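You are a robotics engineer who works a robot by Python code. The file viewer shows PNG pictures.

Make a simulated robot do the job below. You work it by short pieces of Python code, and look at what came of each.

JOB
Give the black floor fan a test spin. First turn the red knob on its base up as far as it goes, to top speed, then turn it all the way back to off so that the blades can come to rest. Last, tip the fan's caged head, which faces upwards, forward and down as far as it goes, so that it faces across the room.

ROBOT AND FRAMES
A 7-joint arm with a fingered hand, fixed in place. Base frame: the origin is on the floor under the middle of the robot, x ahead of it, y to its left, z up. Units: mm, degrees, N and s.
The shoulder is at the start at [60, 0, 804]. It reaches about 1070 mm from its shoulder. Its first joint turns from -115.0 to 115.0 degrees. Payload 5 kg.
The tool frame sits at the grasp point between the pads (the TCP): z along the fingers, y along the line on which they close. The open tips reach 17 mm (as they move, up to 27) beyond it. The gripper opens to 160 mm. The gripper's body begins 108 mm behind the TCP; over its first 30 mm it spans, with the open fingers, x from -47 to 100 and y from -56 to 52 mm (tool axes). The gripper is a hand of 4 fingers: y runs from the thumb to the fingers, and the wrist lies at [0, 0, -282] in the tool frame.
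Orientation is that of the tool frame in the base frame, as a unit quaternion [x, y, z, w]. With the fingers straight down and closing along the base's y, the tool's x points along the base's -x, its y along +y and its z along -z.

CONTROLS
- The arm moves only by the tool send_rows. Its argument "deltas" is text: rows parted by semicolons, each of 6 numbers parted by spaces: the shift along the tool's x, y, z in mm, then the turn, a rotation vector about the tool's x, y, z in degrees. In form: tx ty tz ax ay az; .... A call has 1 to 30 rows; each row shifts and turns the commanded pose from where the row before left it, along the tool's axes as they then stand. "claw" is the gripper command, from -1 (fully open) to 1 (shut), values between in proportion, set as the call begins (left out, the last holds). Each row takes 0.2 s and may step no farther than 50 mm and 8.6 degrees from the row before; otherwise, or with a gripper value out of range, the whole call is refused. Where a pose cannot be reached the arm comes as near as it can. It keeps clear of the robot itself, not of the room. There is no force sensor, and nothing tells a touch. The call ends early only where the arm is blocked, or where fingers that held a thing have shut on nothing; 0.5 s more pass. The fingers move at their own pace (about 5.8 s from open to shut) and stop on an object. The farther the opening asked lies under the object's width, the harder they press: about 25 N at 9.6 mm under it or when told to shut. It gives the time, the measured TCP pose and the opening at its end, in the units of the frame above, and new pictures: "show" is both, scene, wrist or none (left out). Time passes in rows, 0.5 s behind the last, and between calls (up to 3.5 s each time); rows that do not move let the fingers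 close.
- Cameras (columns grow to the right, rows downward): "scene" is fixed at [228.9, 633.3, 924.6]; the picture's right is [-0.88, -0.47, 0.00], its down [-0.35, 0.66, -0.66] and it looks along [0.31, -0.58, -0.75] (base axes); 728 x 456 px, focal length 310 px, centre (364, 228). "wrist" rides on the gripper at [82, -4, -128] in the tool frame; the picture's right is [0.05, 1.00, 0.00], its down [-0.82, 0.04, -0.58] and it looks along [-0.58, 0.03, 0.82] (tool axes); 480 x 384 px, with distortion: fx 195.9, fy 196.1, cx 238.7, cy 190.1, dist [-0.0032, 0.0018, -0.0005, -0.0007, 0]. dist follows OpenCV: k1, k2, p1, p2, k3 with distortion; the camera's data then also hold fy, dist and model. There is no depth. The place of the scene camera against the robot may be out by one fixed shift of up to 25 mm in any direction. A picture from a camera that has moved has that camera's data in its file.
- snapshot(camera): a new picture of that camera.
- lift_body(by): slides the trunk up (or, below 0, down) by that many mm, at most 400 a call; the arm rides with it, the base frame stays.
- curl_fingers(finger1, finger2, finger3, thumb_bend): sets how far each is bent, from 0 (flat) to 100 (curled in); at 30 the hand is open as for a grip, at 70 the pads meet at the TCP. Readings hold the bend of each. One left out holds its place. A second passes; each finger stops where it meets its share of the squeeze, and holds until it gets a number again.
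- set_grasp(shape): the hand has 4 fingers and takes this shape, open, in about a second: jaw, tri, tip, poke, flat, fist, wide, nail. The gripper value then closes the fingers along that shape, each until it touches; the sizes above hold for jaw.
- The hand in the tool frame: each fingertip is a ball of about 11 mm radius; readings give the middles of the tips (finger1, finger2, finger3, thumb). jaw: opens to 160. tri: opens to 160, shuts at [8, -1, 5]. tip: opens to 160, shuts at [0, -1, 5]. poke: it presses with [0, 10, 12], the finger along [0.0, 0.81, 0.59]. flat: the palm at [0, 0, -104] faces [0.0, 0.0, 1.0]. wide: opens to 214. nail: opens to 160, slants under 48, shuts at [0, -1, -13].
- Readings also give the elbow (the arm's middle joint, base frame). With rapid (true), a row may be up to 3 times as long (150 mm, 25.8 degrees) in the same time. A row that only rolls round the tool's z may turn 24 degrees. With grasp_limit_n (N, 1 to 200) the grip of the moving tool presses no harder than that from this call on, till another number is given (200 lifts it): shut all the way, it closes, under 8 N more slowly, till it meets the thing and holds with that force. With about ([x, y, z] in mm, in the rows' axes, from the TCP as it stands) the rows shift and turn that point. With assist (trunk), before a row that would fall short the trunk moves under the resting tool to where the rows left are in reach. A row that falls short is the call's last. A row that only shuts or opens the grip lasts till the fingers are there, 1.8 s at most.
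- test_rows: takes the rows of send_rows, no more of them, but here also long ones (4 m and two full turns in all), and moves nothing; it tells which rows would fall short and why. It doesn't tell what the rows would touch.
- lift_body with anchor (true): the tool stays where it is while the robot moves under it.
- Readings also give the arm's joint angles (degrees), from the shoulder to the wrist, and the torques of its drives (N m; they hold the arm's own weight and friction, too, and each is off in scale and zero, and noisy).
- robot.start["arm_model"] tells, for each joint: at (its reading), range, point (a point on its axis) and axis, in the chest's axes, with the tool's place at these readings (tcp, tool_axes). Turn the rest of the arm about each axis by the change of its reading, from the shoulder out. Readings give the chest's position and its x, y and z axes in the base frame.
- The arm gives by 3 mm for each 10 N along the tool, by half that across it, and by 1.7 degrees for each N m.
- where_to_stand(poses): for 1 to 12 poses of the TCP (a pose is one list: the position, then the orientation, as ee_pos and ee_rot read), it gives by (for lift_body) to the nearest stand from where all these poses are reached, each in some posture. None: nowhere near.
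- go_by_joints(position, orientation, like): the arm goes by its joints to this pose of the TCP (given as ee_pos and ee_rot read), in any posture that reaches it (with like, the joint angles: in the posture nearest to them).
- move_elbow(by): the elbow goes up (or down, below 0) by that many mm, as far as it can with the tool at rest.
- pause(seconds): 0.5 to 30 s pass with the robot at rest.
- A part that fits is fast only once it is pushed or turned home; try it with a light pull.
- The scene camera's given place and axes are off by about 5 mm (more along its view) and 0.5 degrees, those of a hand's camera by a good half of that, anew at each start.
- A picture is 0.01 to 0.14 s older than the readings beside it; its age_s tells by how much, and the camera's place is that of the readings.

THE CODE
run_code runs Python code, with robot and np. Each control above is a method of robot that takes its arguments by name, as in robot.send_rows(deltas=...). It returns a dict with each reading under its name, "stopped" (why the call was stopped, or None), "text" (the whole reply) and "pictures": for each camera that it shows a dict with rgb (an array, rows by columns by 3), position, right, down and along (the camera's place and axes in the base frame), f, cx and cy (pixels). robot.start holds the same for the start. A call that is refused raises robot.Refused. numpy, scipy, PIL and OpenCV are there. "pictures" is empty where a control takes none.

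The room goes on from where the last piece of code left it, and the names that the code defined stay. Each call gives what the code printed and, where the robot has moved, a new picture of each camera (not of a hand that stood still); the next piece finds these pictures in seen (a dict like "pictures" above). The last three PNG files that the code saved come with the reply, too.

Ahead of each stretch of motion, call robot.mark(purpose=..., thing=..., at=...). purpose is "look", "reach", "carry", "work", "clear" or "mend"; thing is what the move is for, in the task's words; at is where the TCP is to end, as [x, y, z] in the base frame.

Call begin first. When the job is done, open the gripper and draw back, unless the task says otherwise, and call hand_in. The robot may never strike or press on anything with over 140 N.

Request:
begin()

```text
The code runs in /workdir/runs/start0.
clock: 0.0
ee_pos: [165.1, 543.4, 617.2]
ee_rot: [0.0, 1.0, 0.0, 0.0]
grip_width: 159.8
shape: jaw
bend: [30.0, 30.0, 30.0, 30.0]
fingertips: [[30.2, 89.2, 7.7], [-0.4, 89.5, 7.6], [-30.2, 89.4, 6.6], [0.3, -91.9, 3.8]]
joint angles: [-66.1, 30.5, 16.6, 100.3, -26.7, 59.3, -18.5]
joint torques: [-0.29, -23.68, 1.87, -10.5, 0.1, -0.17, 0.17]
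elbow: [144.9, 212.8, 1116.9]
trunk travel left (down, up): [-413.0, 577.0]
chest position: [-0.8, 0.5, 803.7]
chest axes: [[1.0, -0.0002, 0.0], [0.0002, 1.0, -0.0003], [0.0, 0.0003, 1.0]]
at 0 s; pictures: scene, wrist
```

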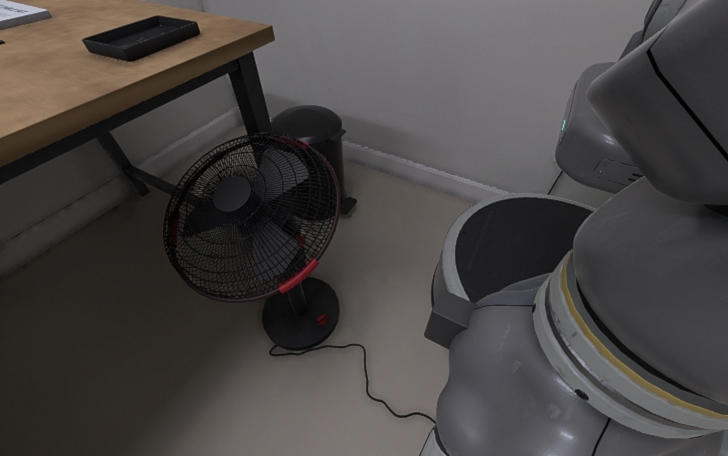

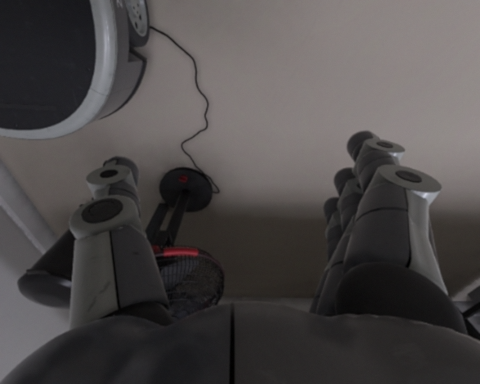

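```python
from PIL import Image
import json
s=robot.start
for k,v in s.items():
    if k not in('pictures','text'): print(k,v)
for c,p in s['pictures'].items():
    print(c,{k:v for k,v in p.items() if k!='rgb'})
def crop(p,box,z,name,g=0.6):
    a=np.asarray(p['rgb']).astype(float)/255
    im=Image.fromarray((a**g*255).astype('uint8')).crop(box)
    im=im.resize((im.width*z,im.height*z),Image.BICUBIC); im.save(name)
S0=s['pictures']['scene'];W0=s['pictures']['wrist']
crop(S0,(150,110,370,370),5,'a.png')
crop(W0,(120,150,250,330),6,'b.png')
crop(S0,(255,265,355,365),10,'c.png')
```

```text
stopped None
clock 0.0
ee_pos [165.1, 543.4, 617.2]
ee_rot [0.0, 1.0, 0.0, 0.0]
grip_width 159.8
shape jaw
bend [30.0, 30.0, 30.0, 30.0]
fingertips [[30.2, 89.2, 7.7], [-0.4, 89.5, 7.6], [-30.2, 89.4, 6.6], [0.3, -91.9, 3.8]]
joint angles [-66.1, 30.5, 16.6, 100.3, -26.7, 59.3, -18.5]
joint torques [-0.29, -23.68, 1.87, -10.5, 0.1, -0.17, 0.17]
elbow [144.9, 212.8, 1116.9]
trunk travel left (down, up) [-413.0, 577.0]
chest position [-0.8, 0.5, 803.7]
chest axes [[1.0, -0.0002, 0.0], [0.0002, 1.0, -0.0003], [0.0, 0.0003, 1.0]]
arm_model {'at': [-66.08, 30.54, 16.58, 100.28, -26.71, 59.31, -18.53], 'range': [[-112.0, 112.0], [-18.0, 155.0], [-147.0, 147.0], [2.0, 147.0], [-164.0, 164.0], [-164.0, 164.0], [-172.0, 172.0]], 'point': [[60.0, -0.2, -99.9], [60.0, -0.2, 0.1], [83.9, 53.7, 100.0], [142.6, 213.8, 314.1], [155.7, 335.3, 264.6], [165.2, 542.1, 95.4], [165.3, 542.2, 25.4]], 'axis': [[0.0, 0.0003, -1.0], [-0.9141, 0.4055, 0.0001], [0.206, 0.4643, 0.8614], [-0.9758, 0.1639, 0.1451], [0.0359, 0.7736, -0.6327], [-0.8209, 0.2754, -0.5003], [0.0003, 0.0003, -1.0]], 'slides': [False, False, False, False, False, False, False], 'tcp': [165.3, 542.2, -186.3], 'tool_axes': [[-1.0, 0.0, -0.0003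], [0.0, 1.0, 0.0003], [0.0003, 0.0003, -1.0]]}
scene {'position': array([228.9, 633.3, 924.6]), 'right': array([-0.8813, -0.4725,  0.    ]), 'down': array([-0.3544,  0.661 , -0.6615]), 'along': array([ 0.3125, -0.583 , -0.75  ]), 'f': 310.0, 'cx': 364.0, 'cy': 228.0, 'age_s': 0.047}
wrist {'position': array([ 84.7, 538.4, 744.5]), 'right': array([-0.0517,  0.9987, -0.001 ]), 'down': array([0.8153, 0.0427, 0.5776]), 'along': array([ 0.5768,  0.0291, -0.8163]), 'f': 195.9, 'cx': 238.7, 'cy': 190.1, 'fy': 196.1, 'dist': array([-0.0032,  0.0018, -0.0005, -0.0007,  0.    ]), 'model': 'radial', 'age_s': 0.027}
at 0 s; pictures: a.png, b.png, c.png
```

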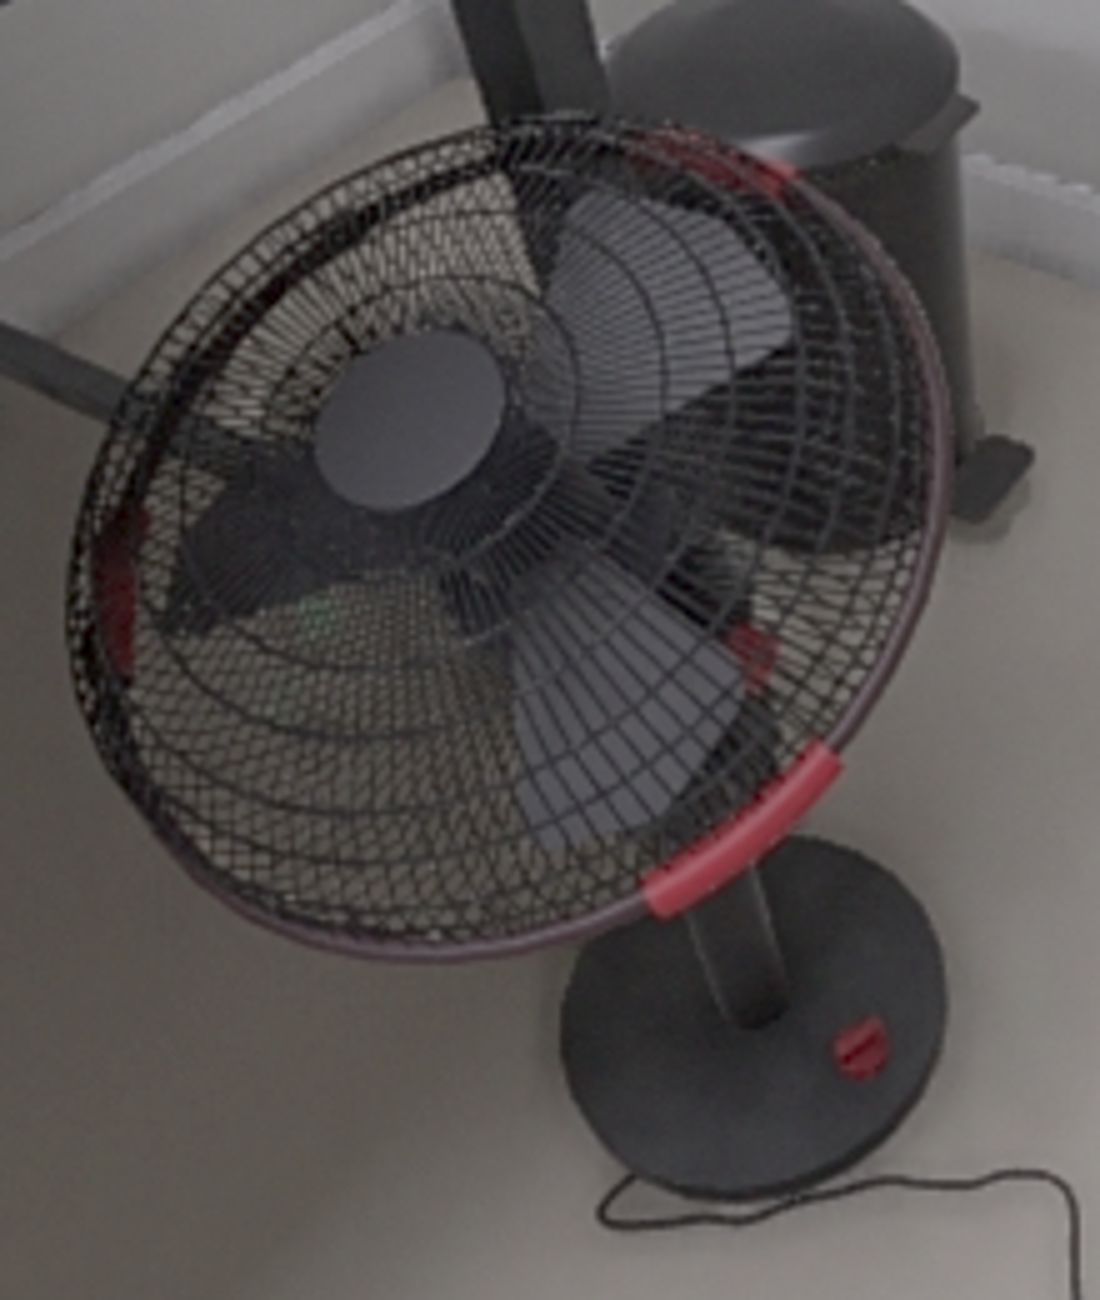

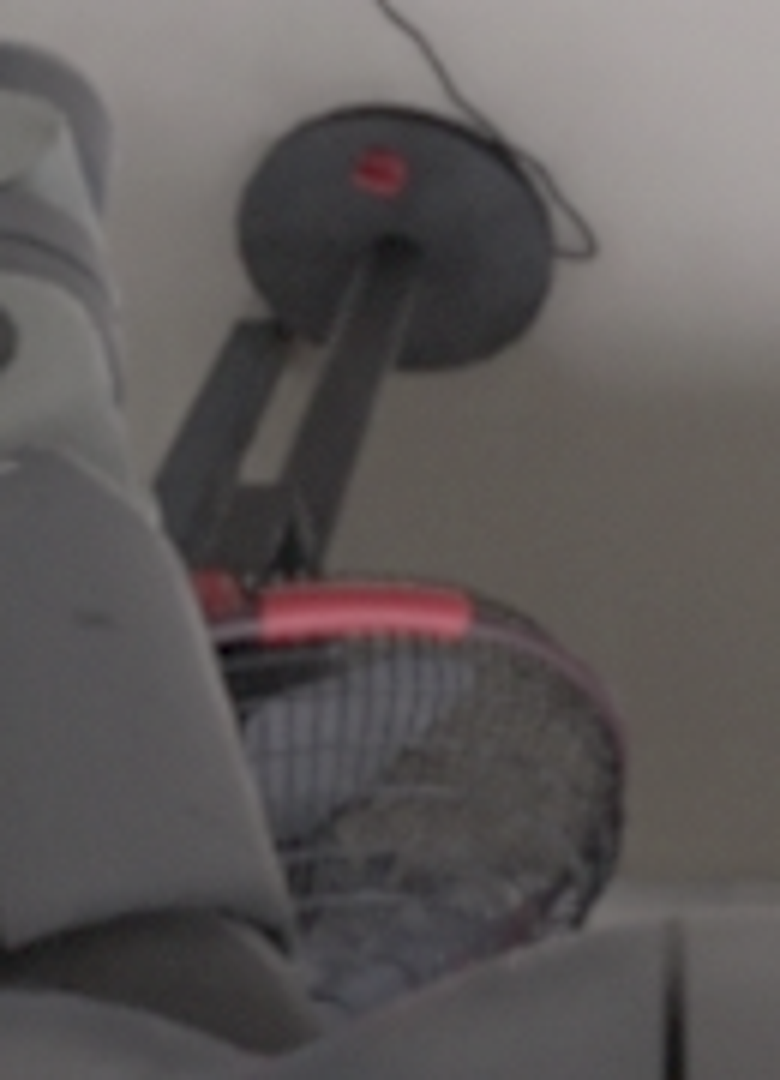

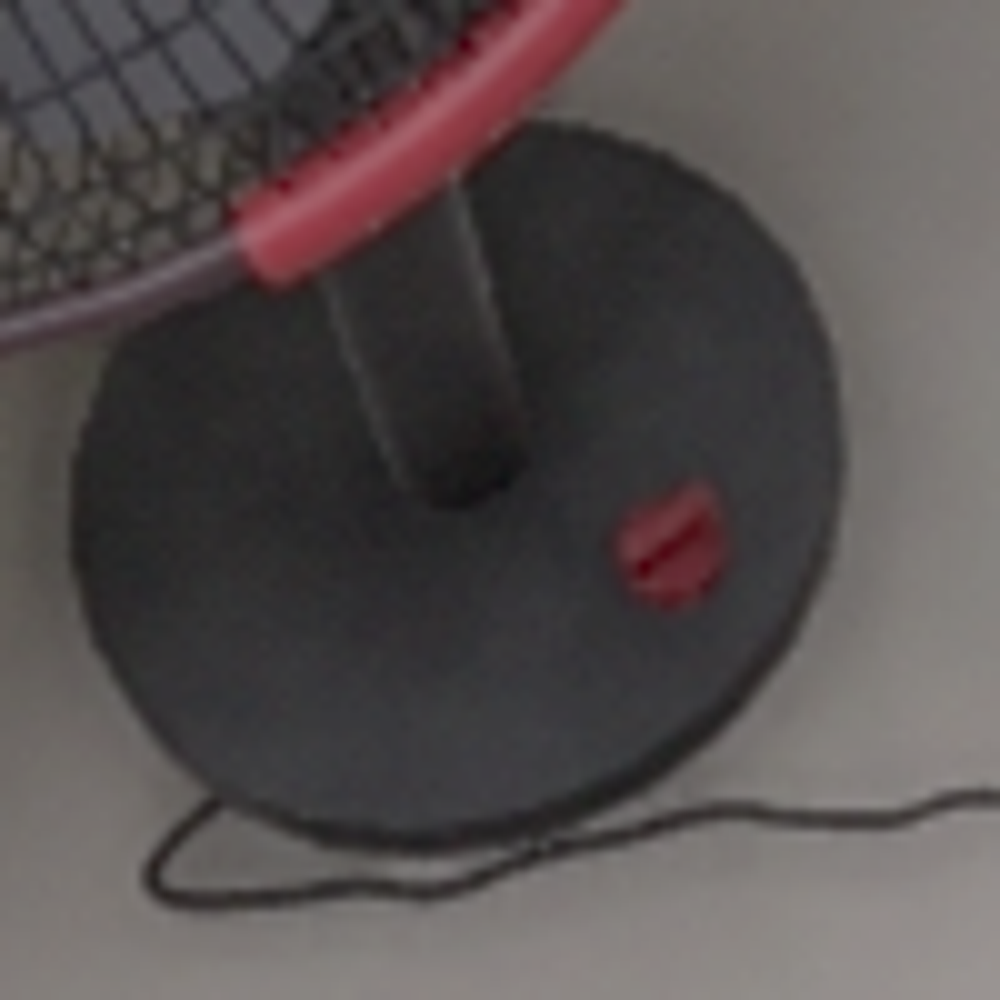

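```python
import cv2
from scipy.spatial.transform import Rotation as R
from scipy.optimize import least_squares
np.set_printoptions(precision=1,suppress=True)
def ray(p,u,v):
    if 'dist' in p and p['dist'] is not None:
        K=np.array([[p['f'],0,p['cx']],[0,p.get('fy',p['f']),p['cy']],[0,0,1.]])
        x,y=cv2.undistortPoints(np.array([[[u,v]]],float),K,np.array(p['dist']))[0,0]
    else:
        x,y=(u-p['cx'])/p['f'],(v-p['cy'])/p['f']
    d=np.array(p['along'])+x*np.array(p['right'])+y*np.array(p['down'])
    return np.array(p['position'],float),d/np.linalg.norm(d)
def proj(p,X):
    X=np.atleast_2d(np.array(X,float))-p['position']
    c=np.stack([X@p['right'],X@p['down'],X@p['along']],1)
    if 'dist' in p and p['dist'] is not None:
        K=np.array([[p['f'],0,p['cx']],[0,p.get('fy',p['f']),p['cy']],[0,0,1.]])
        return cv2.projectPoints(c,np.zeros(3),np.zeros(3),K,np.array(p['dist']))[0][:,0]
    return np.stack([p['cx']+p['f']*c[:,0]/c[:,2],p['cy']+p['f']*c[:,1]/c[:,2]],1)
def onz(p,u,v,z):
    o,d=ray(p,u,v); return o+d*(z-o[2])/d[2]
def tri(*obs):
    A=np.zeros((3,3));b=np.zeros(3)
    rs=[ray(*o) for o in obs]
    for o,d in rs:
        M=np.eye(3)-np.outer(d,d);A+=M;b+=M@o
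    X=np.linalg.solve(A,b)
    return X,[round(float(np.linalg.norm(np.cross(X-o,d))),1) for o,d in rs]
a=lambda x,y:(150+x/5-.5,110+y/5-.5)
b=lambda x,y:(120+x/6-.5,150+y/6-.5)
c=lambda x,y:(255+x/10-.5,265+y/10-.5)
print('knob',tri((S0,*c(672,545)),(W0,*b(380,172))))
print('pole foot',tri((S0,*c(470,490)),(W0,*b(395,245))))
print('red1',tri((S0,*a(655,897)),(W0,*b(470,615))))
print('red2',tri((S0,*a(828,755)),(W0,*b(262,615))))
print('pivot',tri((S0,*a(750,655)),(W0,*b(215,592))))
for z in (0,20,40,60):
    print(z,'knob',onz(S0,*c(672,545),z),onz(W0,*b(380,172),z))
    for P,pts,f in((S0,[(72,520),(130,710),(260,815),(430,840),(640,770),(800,590),(842,450),(780,250),(560,122),(120,340)],c),(W0,[(238,220),(280,140),(380,108),(480,135),(553,240),(520,330),(420,368),(270,300)],b)):
        Q=np.array([onz(P,*f(*q),z)[:2] for q in pts])
        r=least_squares(lambda x:np.linalg.norm(Q-x[:2],axis=1)-x[2],[*Q.mean(0),100]);print('   base',r.x,r.fun.std())
```

```text
knob (array([543.1, 321.7,  23.6]), [1.9, 1.9])
pole foot (array([615.2, 326.8,  10.6]), [6.8, 6.8])
red1 (array([492.7, 456.3, 439.8]), [2.4, 2.4])
red2 (array([461. , 387.4, 465.5]), [0.1, 0.1])
pivot (array([567.8, 314.5, 376. ]), [4.1, 4.1])
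0 knob [550.8 315.5   0. ] [558.8 312.6   0. ]
   base [629.2 321.  123.9] 1.1409501104361388
   base [627.2 319.2 122.2] 1.86282081089156
20 knob [543.8 322.4  20. ] [546.  318.6  20. ]
   base [620.5 327.8 121.2] 1.1162702464855347
   base [612.6 325.1 118.9] 1.812778613151037
40 knob [536.9 329.3  40. ] [533.3 324.7  40. ]
   base [611.9 334.5 118.5] 1.0915903825349382
   base [598.  331.  115.6] 1.7627364154104856
60 knob [529.9 336.2  60. ] [520.6 330.8  60. ]
   base [603.2 341.3 115.8] 1.0669105185843477
   base [583.4 336.9 112.3] 1.7126942176699391
at 0 s; pictures: none, as the robot has not moved
```

```python
rimS=[a(*q) for q in [(200,885),(300,938),(430,957),(560,935),(655,897),(828,755),(900,640),(940,500),(935,380),(880,260),(790,180),(660,140),(500,165),(350,220),(230,335),(150,450),(115,560),(120,680)]]
rimW=[b(*q) for q in [(262,620),(360,608),(470,620),(560,660),(615,730),(620,800),(590,880),(520,935)]]
def circ(x,n=360):
    c=x[:3];nv=np.array([np.sin(x[3])*np.cos(x[4]),np.sin(x[3])*np.sin(x[4]),np.cos(x[3])])
    u=np.cross(nv,[0,0,1.]);u/=np.linalg.norm(u);v=np.cross(nv,u)
    t=np.linspace(0,2*np.pi,n,endpoint=False)
    return c+x[5]*(np.outer(np.cos(t),u)+np.outer(np.sin(t),v)),nv
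def cd(P,pts,C):
    uv=proj(P,C);out=[]
    for q in pts:
        d=np.linalg.norm(uv-q,axis=1);i=d.argmin();t=uv[(i+1)%len(uv)]-uv[i-1];t/=np.linalg.norm(t)
        e=q-uv[i];out.append(t[0]*e[1]-t[1]*e[0])
    return out
def res(x):
    C,_=circ(x,1440)
    return np.r_[cd(S0,np.array(rimS),C),cd(W0,np.array(rimW),C)]
for x0 in ([600,350,450,.4,.8,150],[600,350,450,.4,-2,150],[600,350,450,.6,1.5,150]):
    r=least_squares(res,x0,x_scale=[10,10,10,.05,.05,10],diff_step=1e-3)
    print(r.x[:3],np.degrees(r.x[3:5]),r.x[5],circ(r.x)[1]*100,r.fun.std())
rim=r.x
from PIL import ImageDraw
def show(p,box,z,name,pts=(),g=0.6):
    A=np.asarray(p['rgb']).astype(float)/255
    im=Image.fromarray((A**g*255).astype('uint8')).crop(box)
    im=im.resize((im.width*z,im.height*z),Image.BICUBIC);d=ImageDraw.Draw(im)
    for X in pts:
        for u,v in proj(p,X):
            x,y=(u+.5-box[0])*z,(v+.5-box[1])*z
            d.ellipse([x-1.5,y-1.5,x+1.5,y+1.5],fill=(0,255,0))
    im.save(name)
show(S0,(150,110,370,370),5,'a.png',[circ(rim,90)[0],rim[:3]])
show(W0,(120,150,250,330),6,'b.png',[circ(rim,90)[0],rim[:3]])
show(S0,(230,170,340,300),10,'c.png',g=0.45)
```

```text
[631.3 356.  483.5] [21.5 89.4] 177.43001461997767 [ 0.4 36.6 93.1] 0.9571819669760642
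[631.3 356.  483.5] [-21.5 -90.6] 177.44411004358196 [ 0.4 36.6 93.1] 0.9571539189128923
[631.3 356.  483.5] [21.5 89.4] 177.4429619611966 [ 0.4 36.6 93.1] 0.9571580817071063
at 0 s; pictures: a.png, b.png, c.png
```

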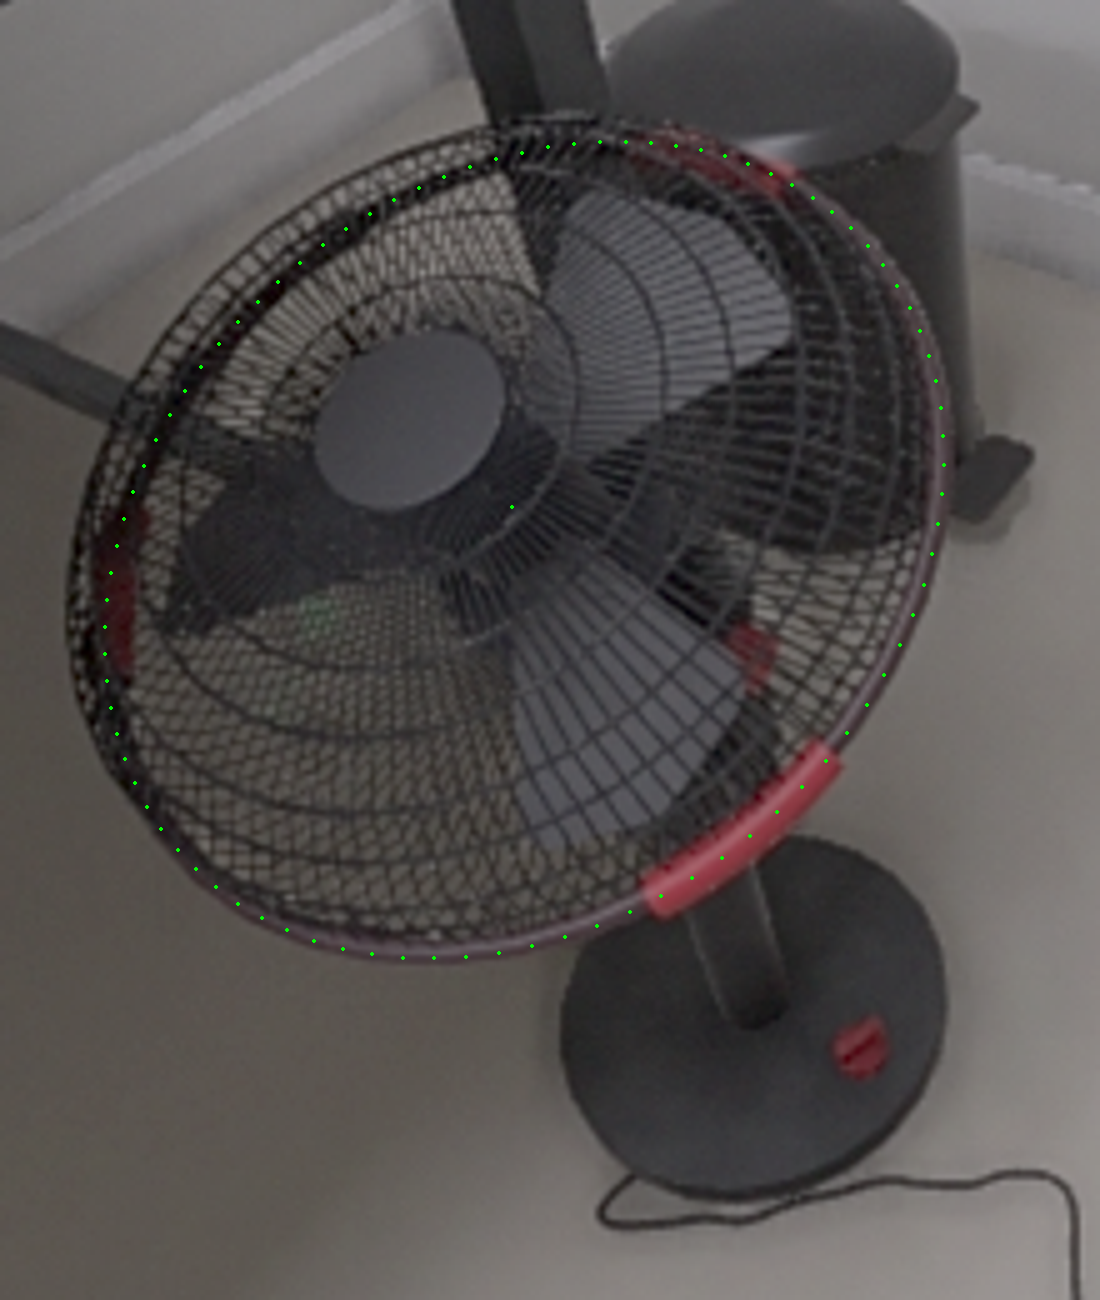

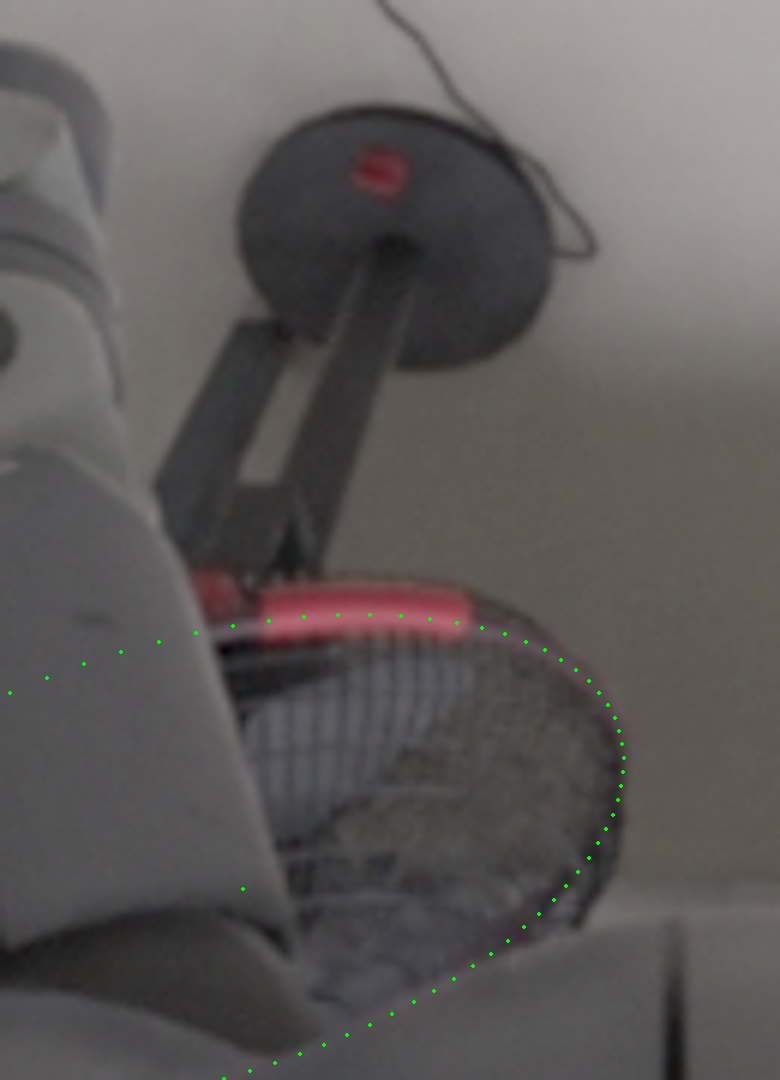

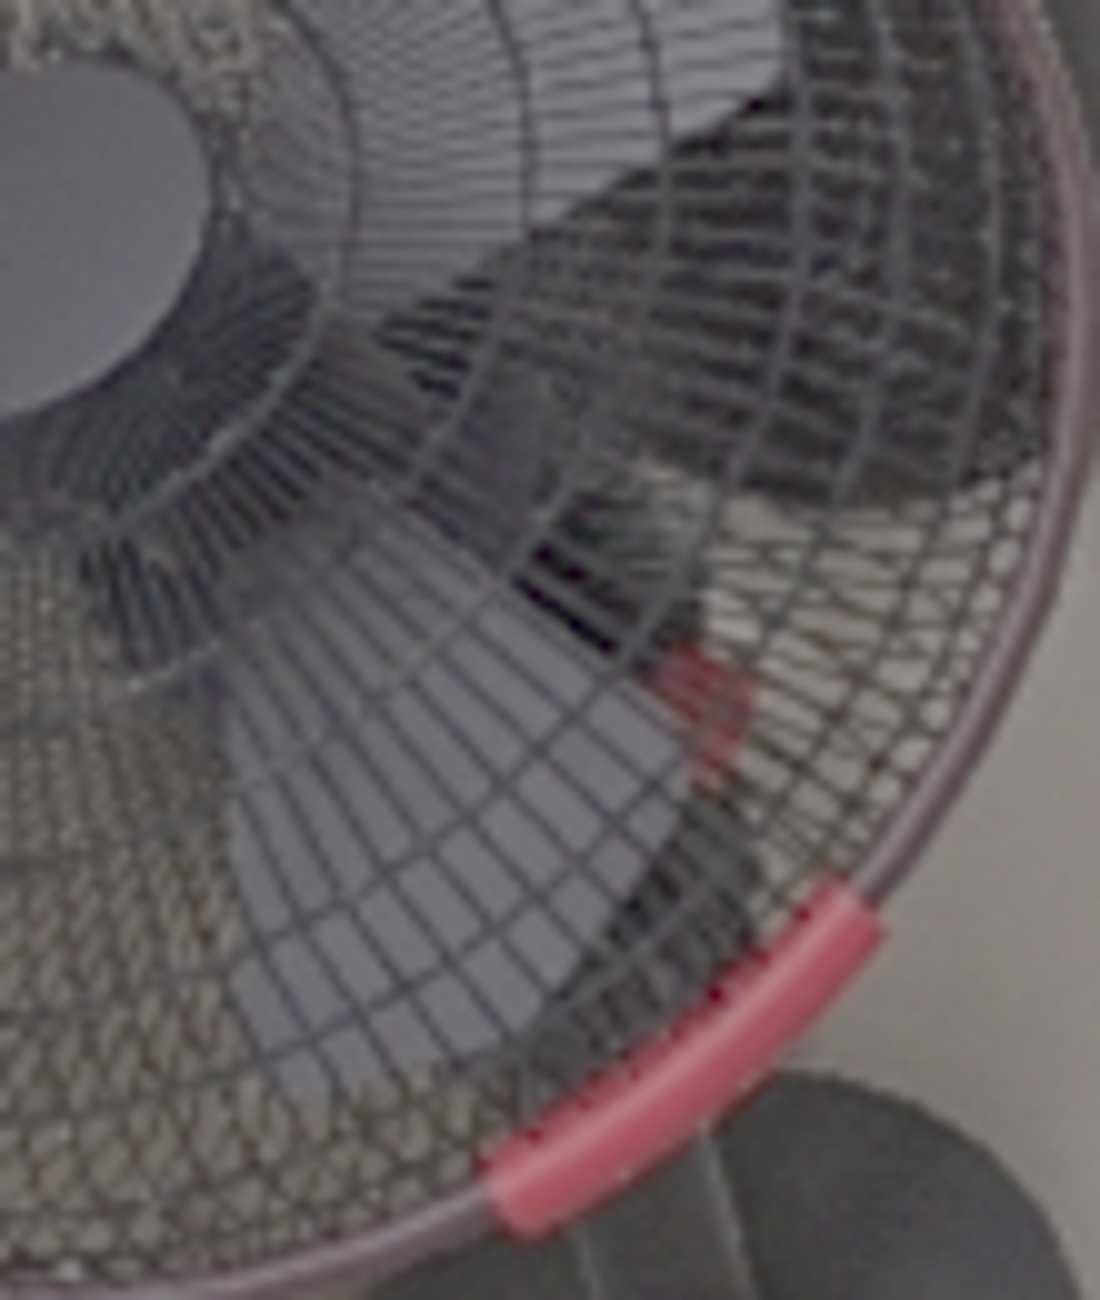

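```python
print('ridge',onz(S0,*c(622,550),45),onz(S0,*c(708,492),45))
print('ridge dark',onz(S0,*c(635,575),38),onz(S0,*c(715,520),38))
print('leg foot',onz(W0,*b(240,322),0),onz(W0,*b(290,330),0))
for z in (700,730,760): print('table',z,onz(S0,272,26,z),onz(S0,0,140,z),onz(S0,150,2,z))
for z in (200,250,300): print('robot base',z,onz(S0,442,262,z),onz(S0,480,203,z),onz(W0,100,100,z),onz(W0,40,135,z))
print('bin pedal',onz(S0,350,205,20))
def pose(az,lean,flip=False):
    # hand leans toward azimuth az (deg)
    A,L=np.radians([az,lean]);h=np.array([np.cos(A),np.sin(A),0])
    z=-(h*np.sin(L)+np.array([0,0,np.cos(L)]));x=h*np.cos(L)-np.array([0,0,np.sin(L)])
    if flip:x=-x
    return R.from_matrix(np.stack([x,np.cross(z,x),z],1))
K=np.array([543,322,38.])
for azs in ([180],[120,180,250],[90,180,270],[70]):
    print(azs,robot.where_to_stand(poses=[[*K,*pose(z,35).as_quat()] for z in azs])['text'])
def mkrows(p0,R0,targets):
    rows=[];p,Q=np.array(p0,float),R0
    for p1,R1 in targets:
        t=Q.inv().apply(np.array(p1)-p);w=(Q.inv()*R1).as_rotvec(degrees=True)
        rows.append(' '.join('%.3f'%v for v in (*t,*w)));p,Q=np.array(p1,float),R1
    return '; '.join(rows)
def line(p0,R0,p1,R1,step=30,ang=6,ease=True):
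    p0=np.array(p0,float);p1=np.array(p1,float);w=(R0.inv()*R1).as_rotvec()
    k=1.3 if ease else 1
    n=int(max(1,np.ceil(k*max(np.linalg.norm(p1-p0)/step,np.degrees(np.linalg.norm(w))/ang))))
    out=[]
    for i in range(1,n+1):
        u=i/n
        if ease:u=0.4*u+0.6*(3*u*u-2*u**3)
        out.append((p0+(p1-p0)*u,R0*R.from_rotvec(w*u)))
    return out
p0=np.array(s['ee_pos']);R0=R.from_quat(s['ee_rot'])
print(robot.test_rows(deltas=mkrows(p0,R0,line(p0,R0,[440,340,150],pose(170,25),45,8))))
```

```text
ridge [547.5 339.4  45. ] [534.9 311.5  45. ]
ridge dark [542.1 341.9  38. ] [530.5 315.6  38. ]
leg foot [709.2 182.4   0. ] [715.6 221.8  -0. ]
table 700 [795.7  18.2 700. ] [807.3 547.1 700. ] [1218.1   13.6  700. ]
table 730 [720.  100.4 730. ] [730.1 558.6 730. ] [1086.    96.4  730. ]
table 760 [644.3 182.5 760. ] [652.8 570.1 760. ] [953.9 179.2 760. ]
robot base 200 [274.6  78.9 200. ] [ 240.7 -212.4  200. ] [205.2 187.2 200. ] [307.9 -15.9 200. ]
robot base 250 [271.5 117.1 250. ] [ 239.8 -154.1  250. ] [194.1 219.5 250. ] [287.4  35.  250. ]
robot base 300 [268.3 155.4 300. ] [239.  -95.7 300. ] [183.  251.7 300. ] [266.9  85.9 300. ]
bin pedal [ 717.5 -154.9   20. ]
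[180] by: -100.0
[120, 180, 250] by: -400.0
[90, 180, 270] by: -400.0
[70] by: -400.0
{'stopped': None, 'text': 'every row is in reach\nfingertips at the last pose, as now bent (base frame): [[432.0, 432.0, 131.0], [459.0, 427.0, 144.0], [486.0, 422.0, 156.0], [426.0, 248.0, 146.0]]', 'every row is in reach': '', 'fingertips at the last pose, as now bent (base frame)': [[432.0, 432.0, 131.0], [459.0, 427.0, 144.0], [486.0, 422.0, 156.0], [426.0, 248.0, 146.0]], 'pictures': {}}
at 0 s; pictures: scene, wrist
```

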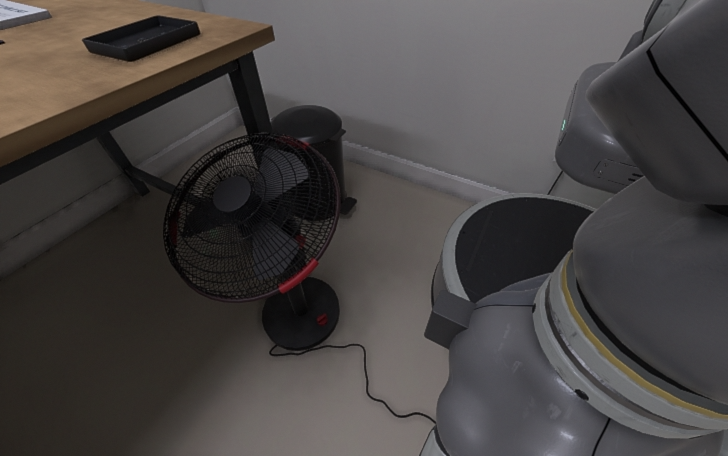

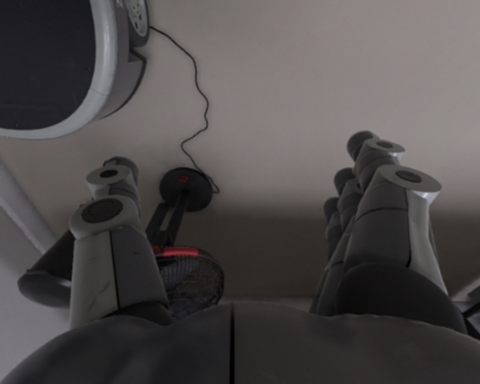

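```python
robot.mark(purpose='reach',thing='red knob',at=[165,543,237])
r=robot.lift_body(by=-380);print(r['text'])
W1=robot.snapshot(camera='wrist')['pictures']['wrist']
show(W1,(60,160,300,384),5,'a.png')
```

```text
clock: 5.0
ee_pos: [165.2, 543.3, 238.2]
ee_rot: [0.0, 1.0, 0.0, 0.0]
grip_width: 159.8
shape: jaw
bend: [30.0, 30.0, 30.0, 30.0]
fingertips: [[30.2, 89.2, 7.7], [-0.4, 89.5, 7.6], [-30.2, 89.4, 6.6], [0.3, -91.9, 3.8]]
joint angles: [-66.1, 30.5, 16.5, 100.2, -26.7, 59.4, -18.6]
joint torques: [-0.88, -23.67, 1.5, -10.03, 0.17, -0.24, 0.2]
elbow: [141.7, 212.4, 735.9]
trunk travel left (down, up): [-33.0, 957.0]
chest position: [-0.1, -0.3, 424.1]
chest axes: [[1.0, 0.0, 0.0], [0.0, 1.0, -0.0003], [0.0, 0.0003, 1.0]]
at 5 s; pictures: scene, wrist, a.png
```

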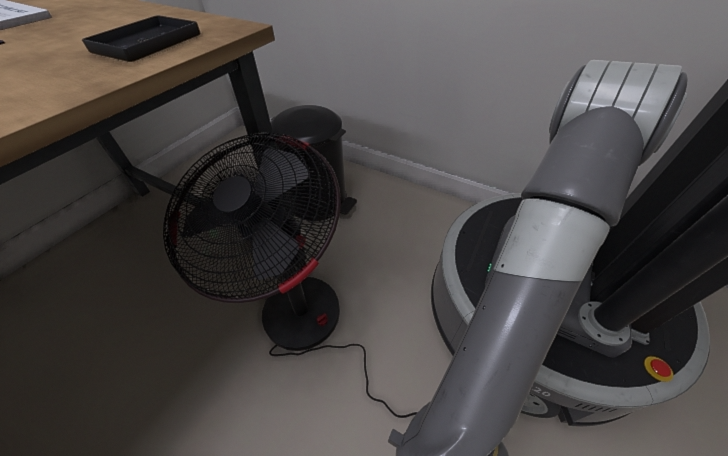

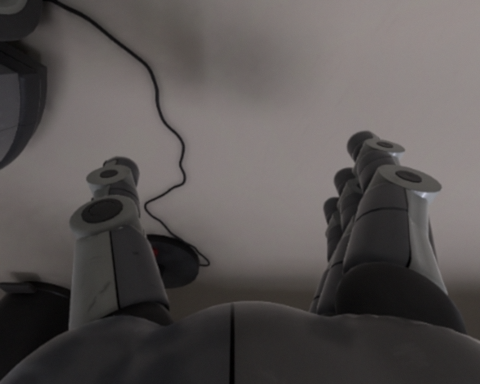

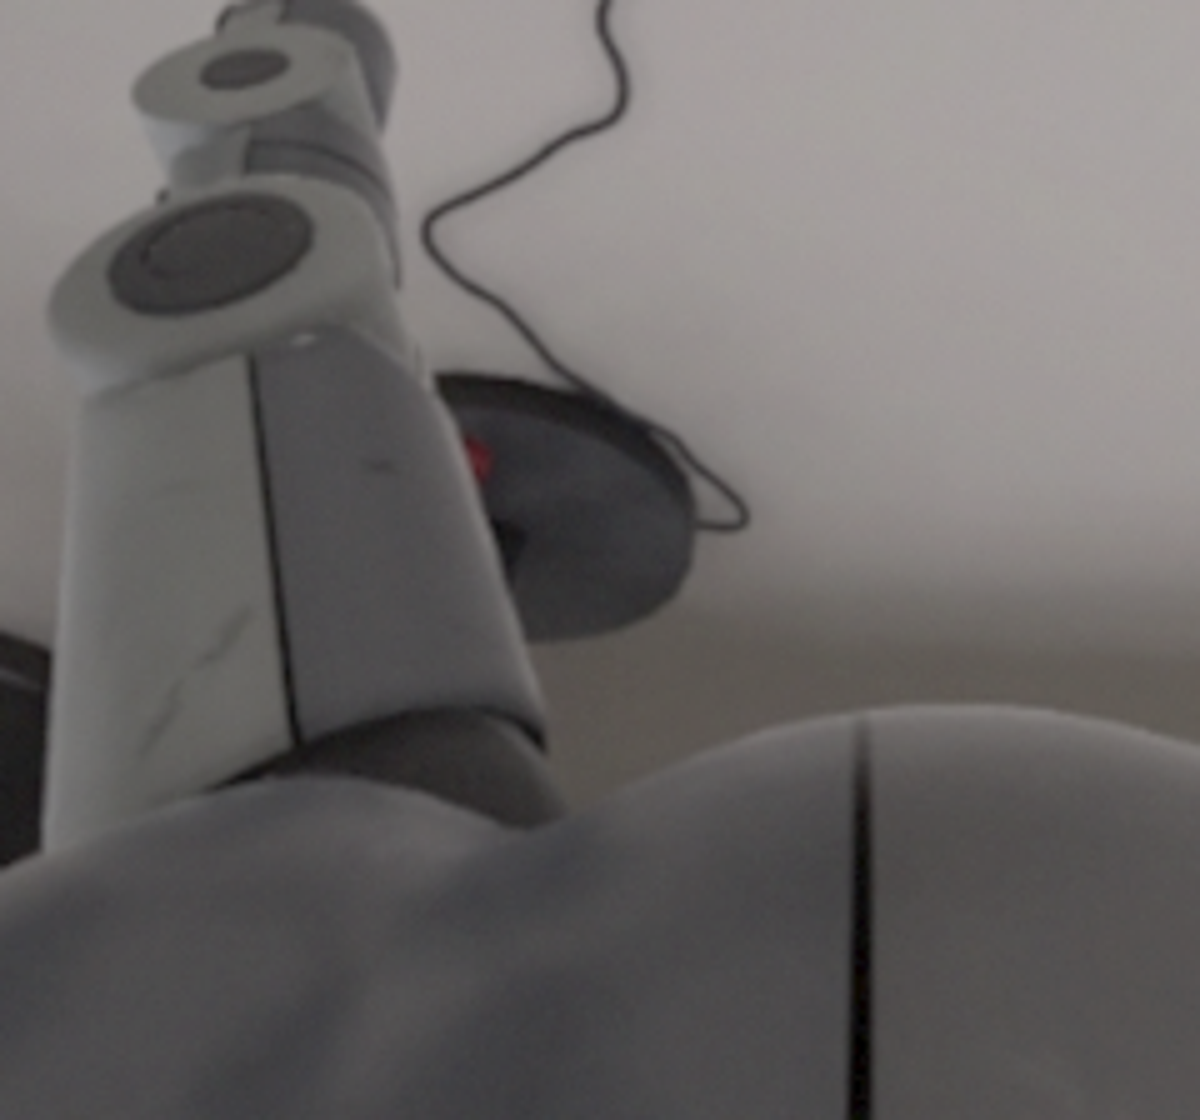

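```python
cur=[np.array([165.2,543.3,238.2]),R.from_quat([0,1,0,0])]
log=[]
def go(T,claw=None,show_=None,**kw):
    global r
    for i in range(0,len(T),30):
        part=T[i:i+30]
        k=dict(kw)
        if claw is not None:k['claw']=claw
        if show_:k['show']=show_
        r=robot.send_rows(deltas=mkrows(cur[0],cur[1],part),**k)
        log.append(r)
        if r['stopped']:
            print('STOPPED',r['text']);cur[0]=np.array(r['ee_pos']);cur[1]=R.from_quat(r['ee_rot']);return r
        cur[0],cur[1]=np.array(part[-1][0],float),part[-1][1]
    return r
def rep(r):
    print('t',r['clock'],'pos',r['ee_pos'],'err',np.array(r['ee_pos'])-cur[0],'rot err',(R.from_quat(r['ee_rot'])*cur[1].inv()).as_rotvec(degrees=True),'w',r['grip_width'])
    print(' q',r['joint angles'],'tq',r['joint torques'],'elbow',r['elbow'],'chest',r['chest position']);print(' tips',r['fingertips'],r['bend'])
T=line(*cur,[465,330,140],pose(180,30),35,6)
print(robot.test_rows(deltas=mkrows(*cur,T))['text'])
robot.mark(purpose='reach',thing='red knob',at=[465,330,140])
r=go(T,show_='both');rep(r)
W2=r['pictures']['wrist'];S2=r['pictures']['scene']
show(W2,(160,100,320,310),6,'a.png')
u,v=proj(W2,K)[0].astype(int)
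show(W2,(u-35,v-35,u+35,v+35),14,'b.png')
```

```text
every row is in reach
fingertips at the last pose, as now bent (base frame): [[443.0, 419.0, 118.0], [469.0, 419.0, 133.0], [495.0, 419.0, 148.0], [467.0, 237.0, 136.0]]
t 8.4 pos [465.2, 329.7, 138.5] err [ 0.2 -0.3 -1.5] rot err [-0.1  0.2  0.1] w 159.8
 q [-75.1, 34.8, -26.6, 125.9, -67.1, 12.0, 24.3] tq [-0.32, -19.73, -3.88, -7.07, -0.12, 0.21, 0.18] elbow [142.5, 237.0, 721.0] chest [-0.1, -0.3, 424.4]
 tips [[30.4, 90.2, 5.8], [0.3, 90.0, 6.0], [-30.1, 89.3, 5.6], [0.3, -91.9, 3.8]] [30.0, 30.0, 30.0, 30.0]
at 8 s; pictures: scene, wrist, a.png, b.png
```

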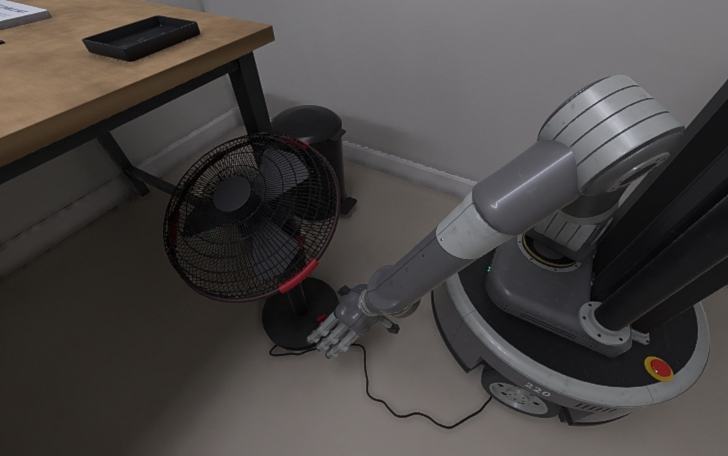

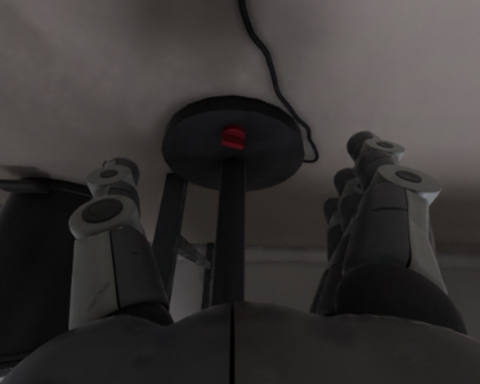

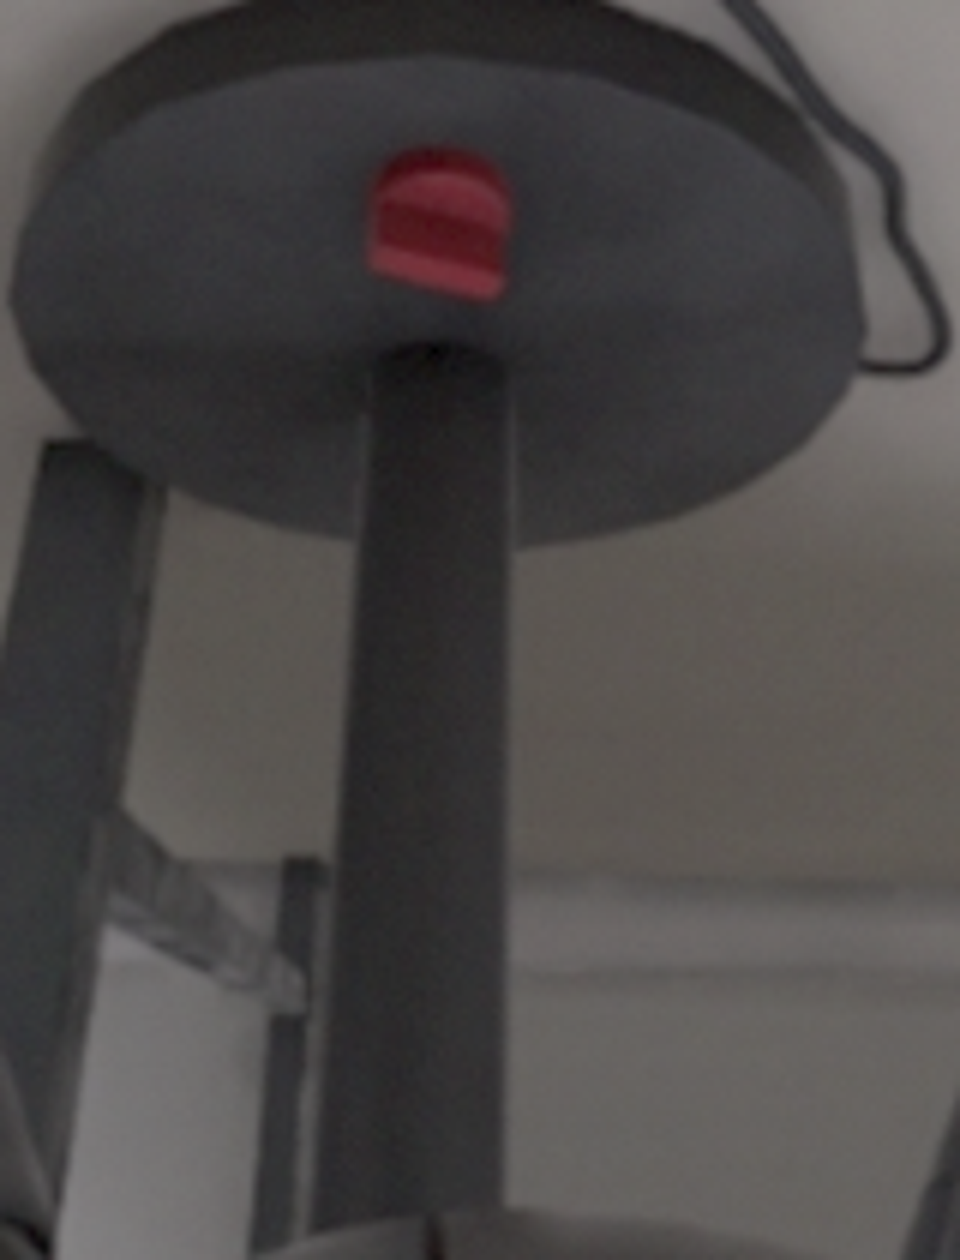

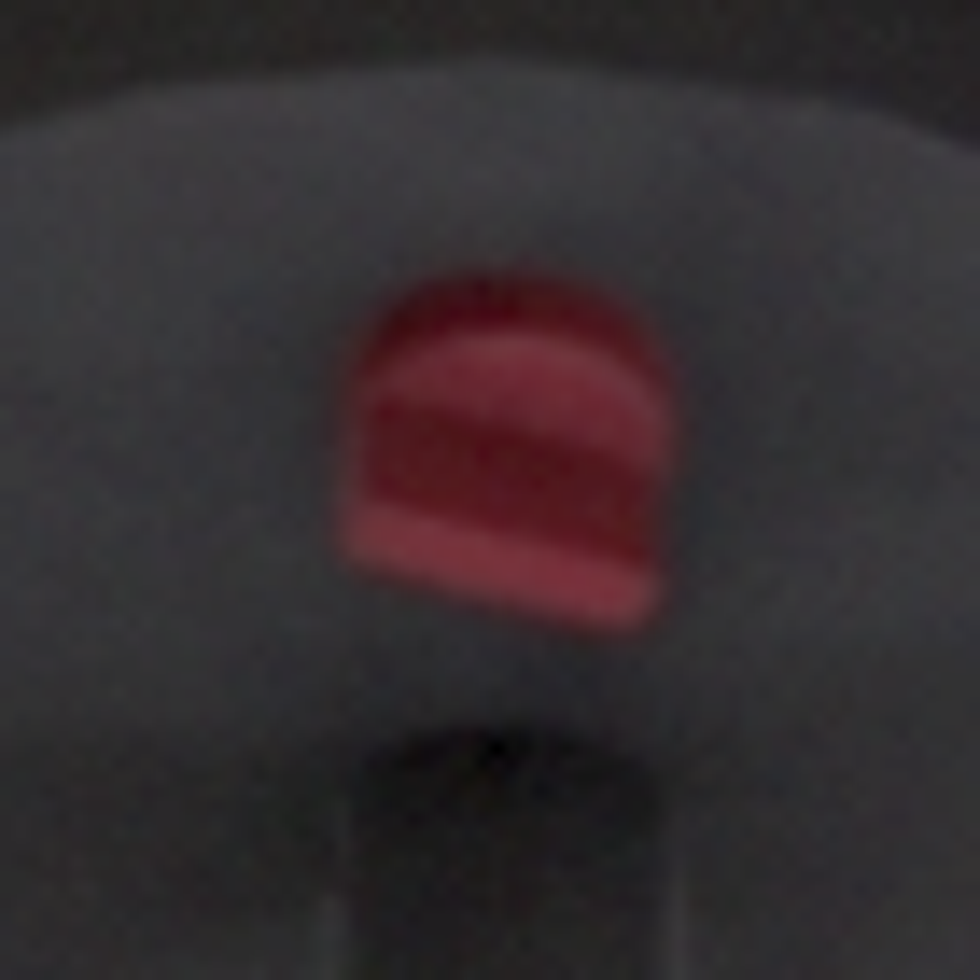

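```python
u0,v0=u,v
e=lambda x,y:(u0-35+x/14-.5,v0-35+y/14-.5)
f2=lambda x,y:(160+x/6-.5,100+y/6-.5)
show(W2,(150,85,320,200),7,'a.png')
top=[f2(*q) for q in [(10,295),(40,210),(140,118),(270,68),(440,54),(600,70),(720,120),(815,205),(865,325),(850,400),(760,485),(650,528),(530,550),(300,535),(170,485),(60,400)]]
for z in (20,24,28,32,36):
    Q=np.array([onz(W2,*q,z)[:2] for q in top])
    rr=least_squares(lambda x:np.linalg.norm(Q-x[:2],axis=1)-x[2],[*Q.mean(0),100]);print(z,'base',rr.x,rr.fun.std(),'near edge',onz(W2,*f2(440,54),z))
print('near bottom',onz(W2,233,95,0))
for z in (40,45,50,55):
    Q=np.array([onz(W2,*e(*q),z) for q in [(355,495),(665,572),(640,637),(340,560)]]);print(z,Q.mean(0),np.linalg.norm(Q[1]-Q[0]),np.linalg.norm(Q[2]-Q[1]),np.degrees(np.arctan2(*(Q[1]+Q[2]-Q[0]-Q[3])[1::-1])))
print('ridge top tri W2/S0',tri((W2,*e(500,566)),(S0,*c(665,521))))
print('ridge top tri W2/W0',tri((W2,*e(500,566)),(W0,*b(376,183))))
for z in (20,24,28,32):
    p=onz(W2,*e(510,270),z);o,d=ray(W2,*e(508,335));q=o+d*(p[0]-o[0])/d[0]
    m=onz(W2,*e(510,435),q[2]);o,d=ray(W2,*e(505,532));n=o+d*(m[0]-o[0])/d[0]
    print(p,q,m,n, onz(W2,*e(340,450),q[2]),onz(W2,*e(680,455),q[2]))
tips=np.array(r['ee_pos'])+R.from_quat(r['ee_rot']).apply(r['fingertips'])
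show(S2,(270,270,410,380),8,'b.png',[tips])
show(W2,(0,0,480,384),2,'c.png',[tips])
```

```text
20 base [626.5 325.3 121. ] 1.1685044211552675 near edge [505.1 321.6  20. ]
24 base [620.2 325.3 118.4] 1.1438784059570402 near edge [501.5 321.7  24. ]
28 base [614.  325.3 115.9] 1.1192523907588314 near edge [497.8 321.8  28. ]
32 base [607.8 325.3 113.3] 1.0946263755606145 near edge [494.1 321.8  32. ]
36 base [601.6 325.3 110.8] 1.070000360362393 near edge [490.5 321.9  36. ]
near bottom [502.5 320.9   0. ]
40 [549.7 322.8  40. ] 31.49940884695921 10.838808155281837 72.64942535859026
45 [543.3 322.8  45. ] 30.57186441683673 10.51964419311226 72.64942535859022
50 [536.8 322.9  50. ] 29.644319986714276 10.200480230942569 72.64942535859026
55 [530.4 323.   55. ] 28.716775556591738 9.881316268772991 72.64942535859043
ridge top tri W2/S0 (array([542. , 323.9,  44.9]), [1.6, 1.6])
ridge top tri W2/W0 (array([537. , 323.1,  49.3]), [0.6, 0.6])
[530.6 322.3  20. ] [530.6 322.4  28. ] [544.5 322.9  28. ] [544.5 322.9  39.8] [548.1 306.   28. ] [546.  339.8  28. ]
[526.4 322.3  24. ] [526.4 322.5  31.8] [540.  322.9  31.8] [540.  322.9  43.4] [543.5 306.5  31.8] [541.5 339.5  31.8]
[522.2 322.4  28. ] [522.2 322.5  35.6] [535.5 323.   35.6] [535.5 323.   47. ] [539.  306.9  35.6] [537.  339.2  35.6]
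[518.  322.5  32. ] [518.  322.6  39.5] [531.  323.1  39.5] [531.  323.1  50.6] [534.4 307.3  39.5] [532.4 338.9  39.5]
at 8 s; pictures: a.png, b.png, c.png
```

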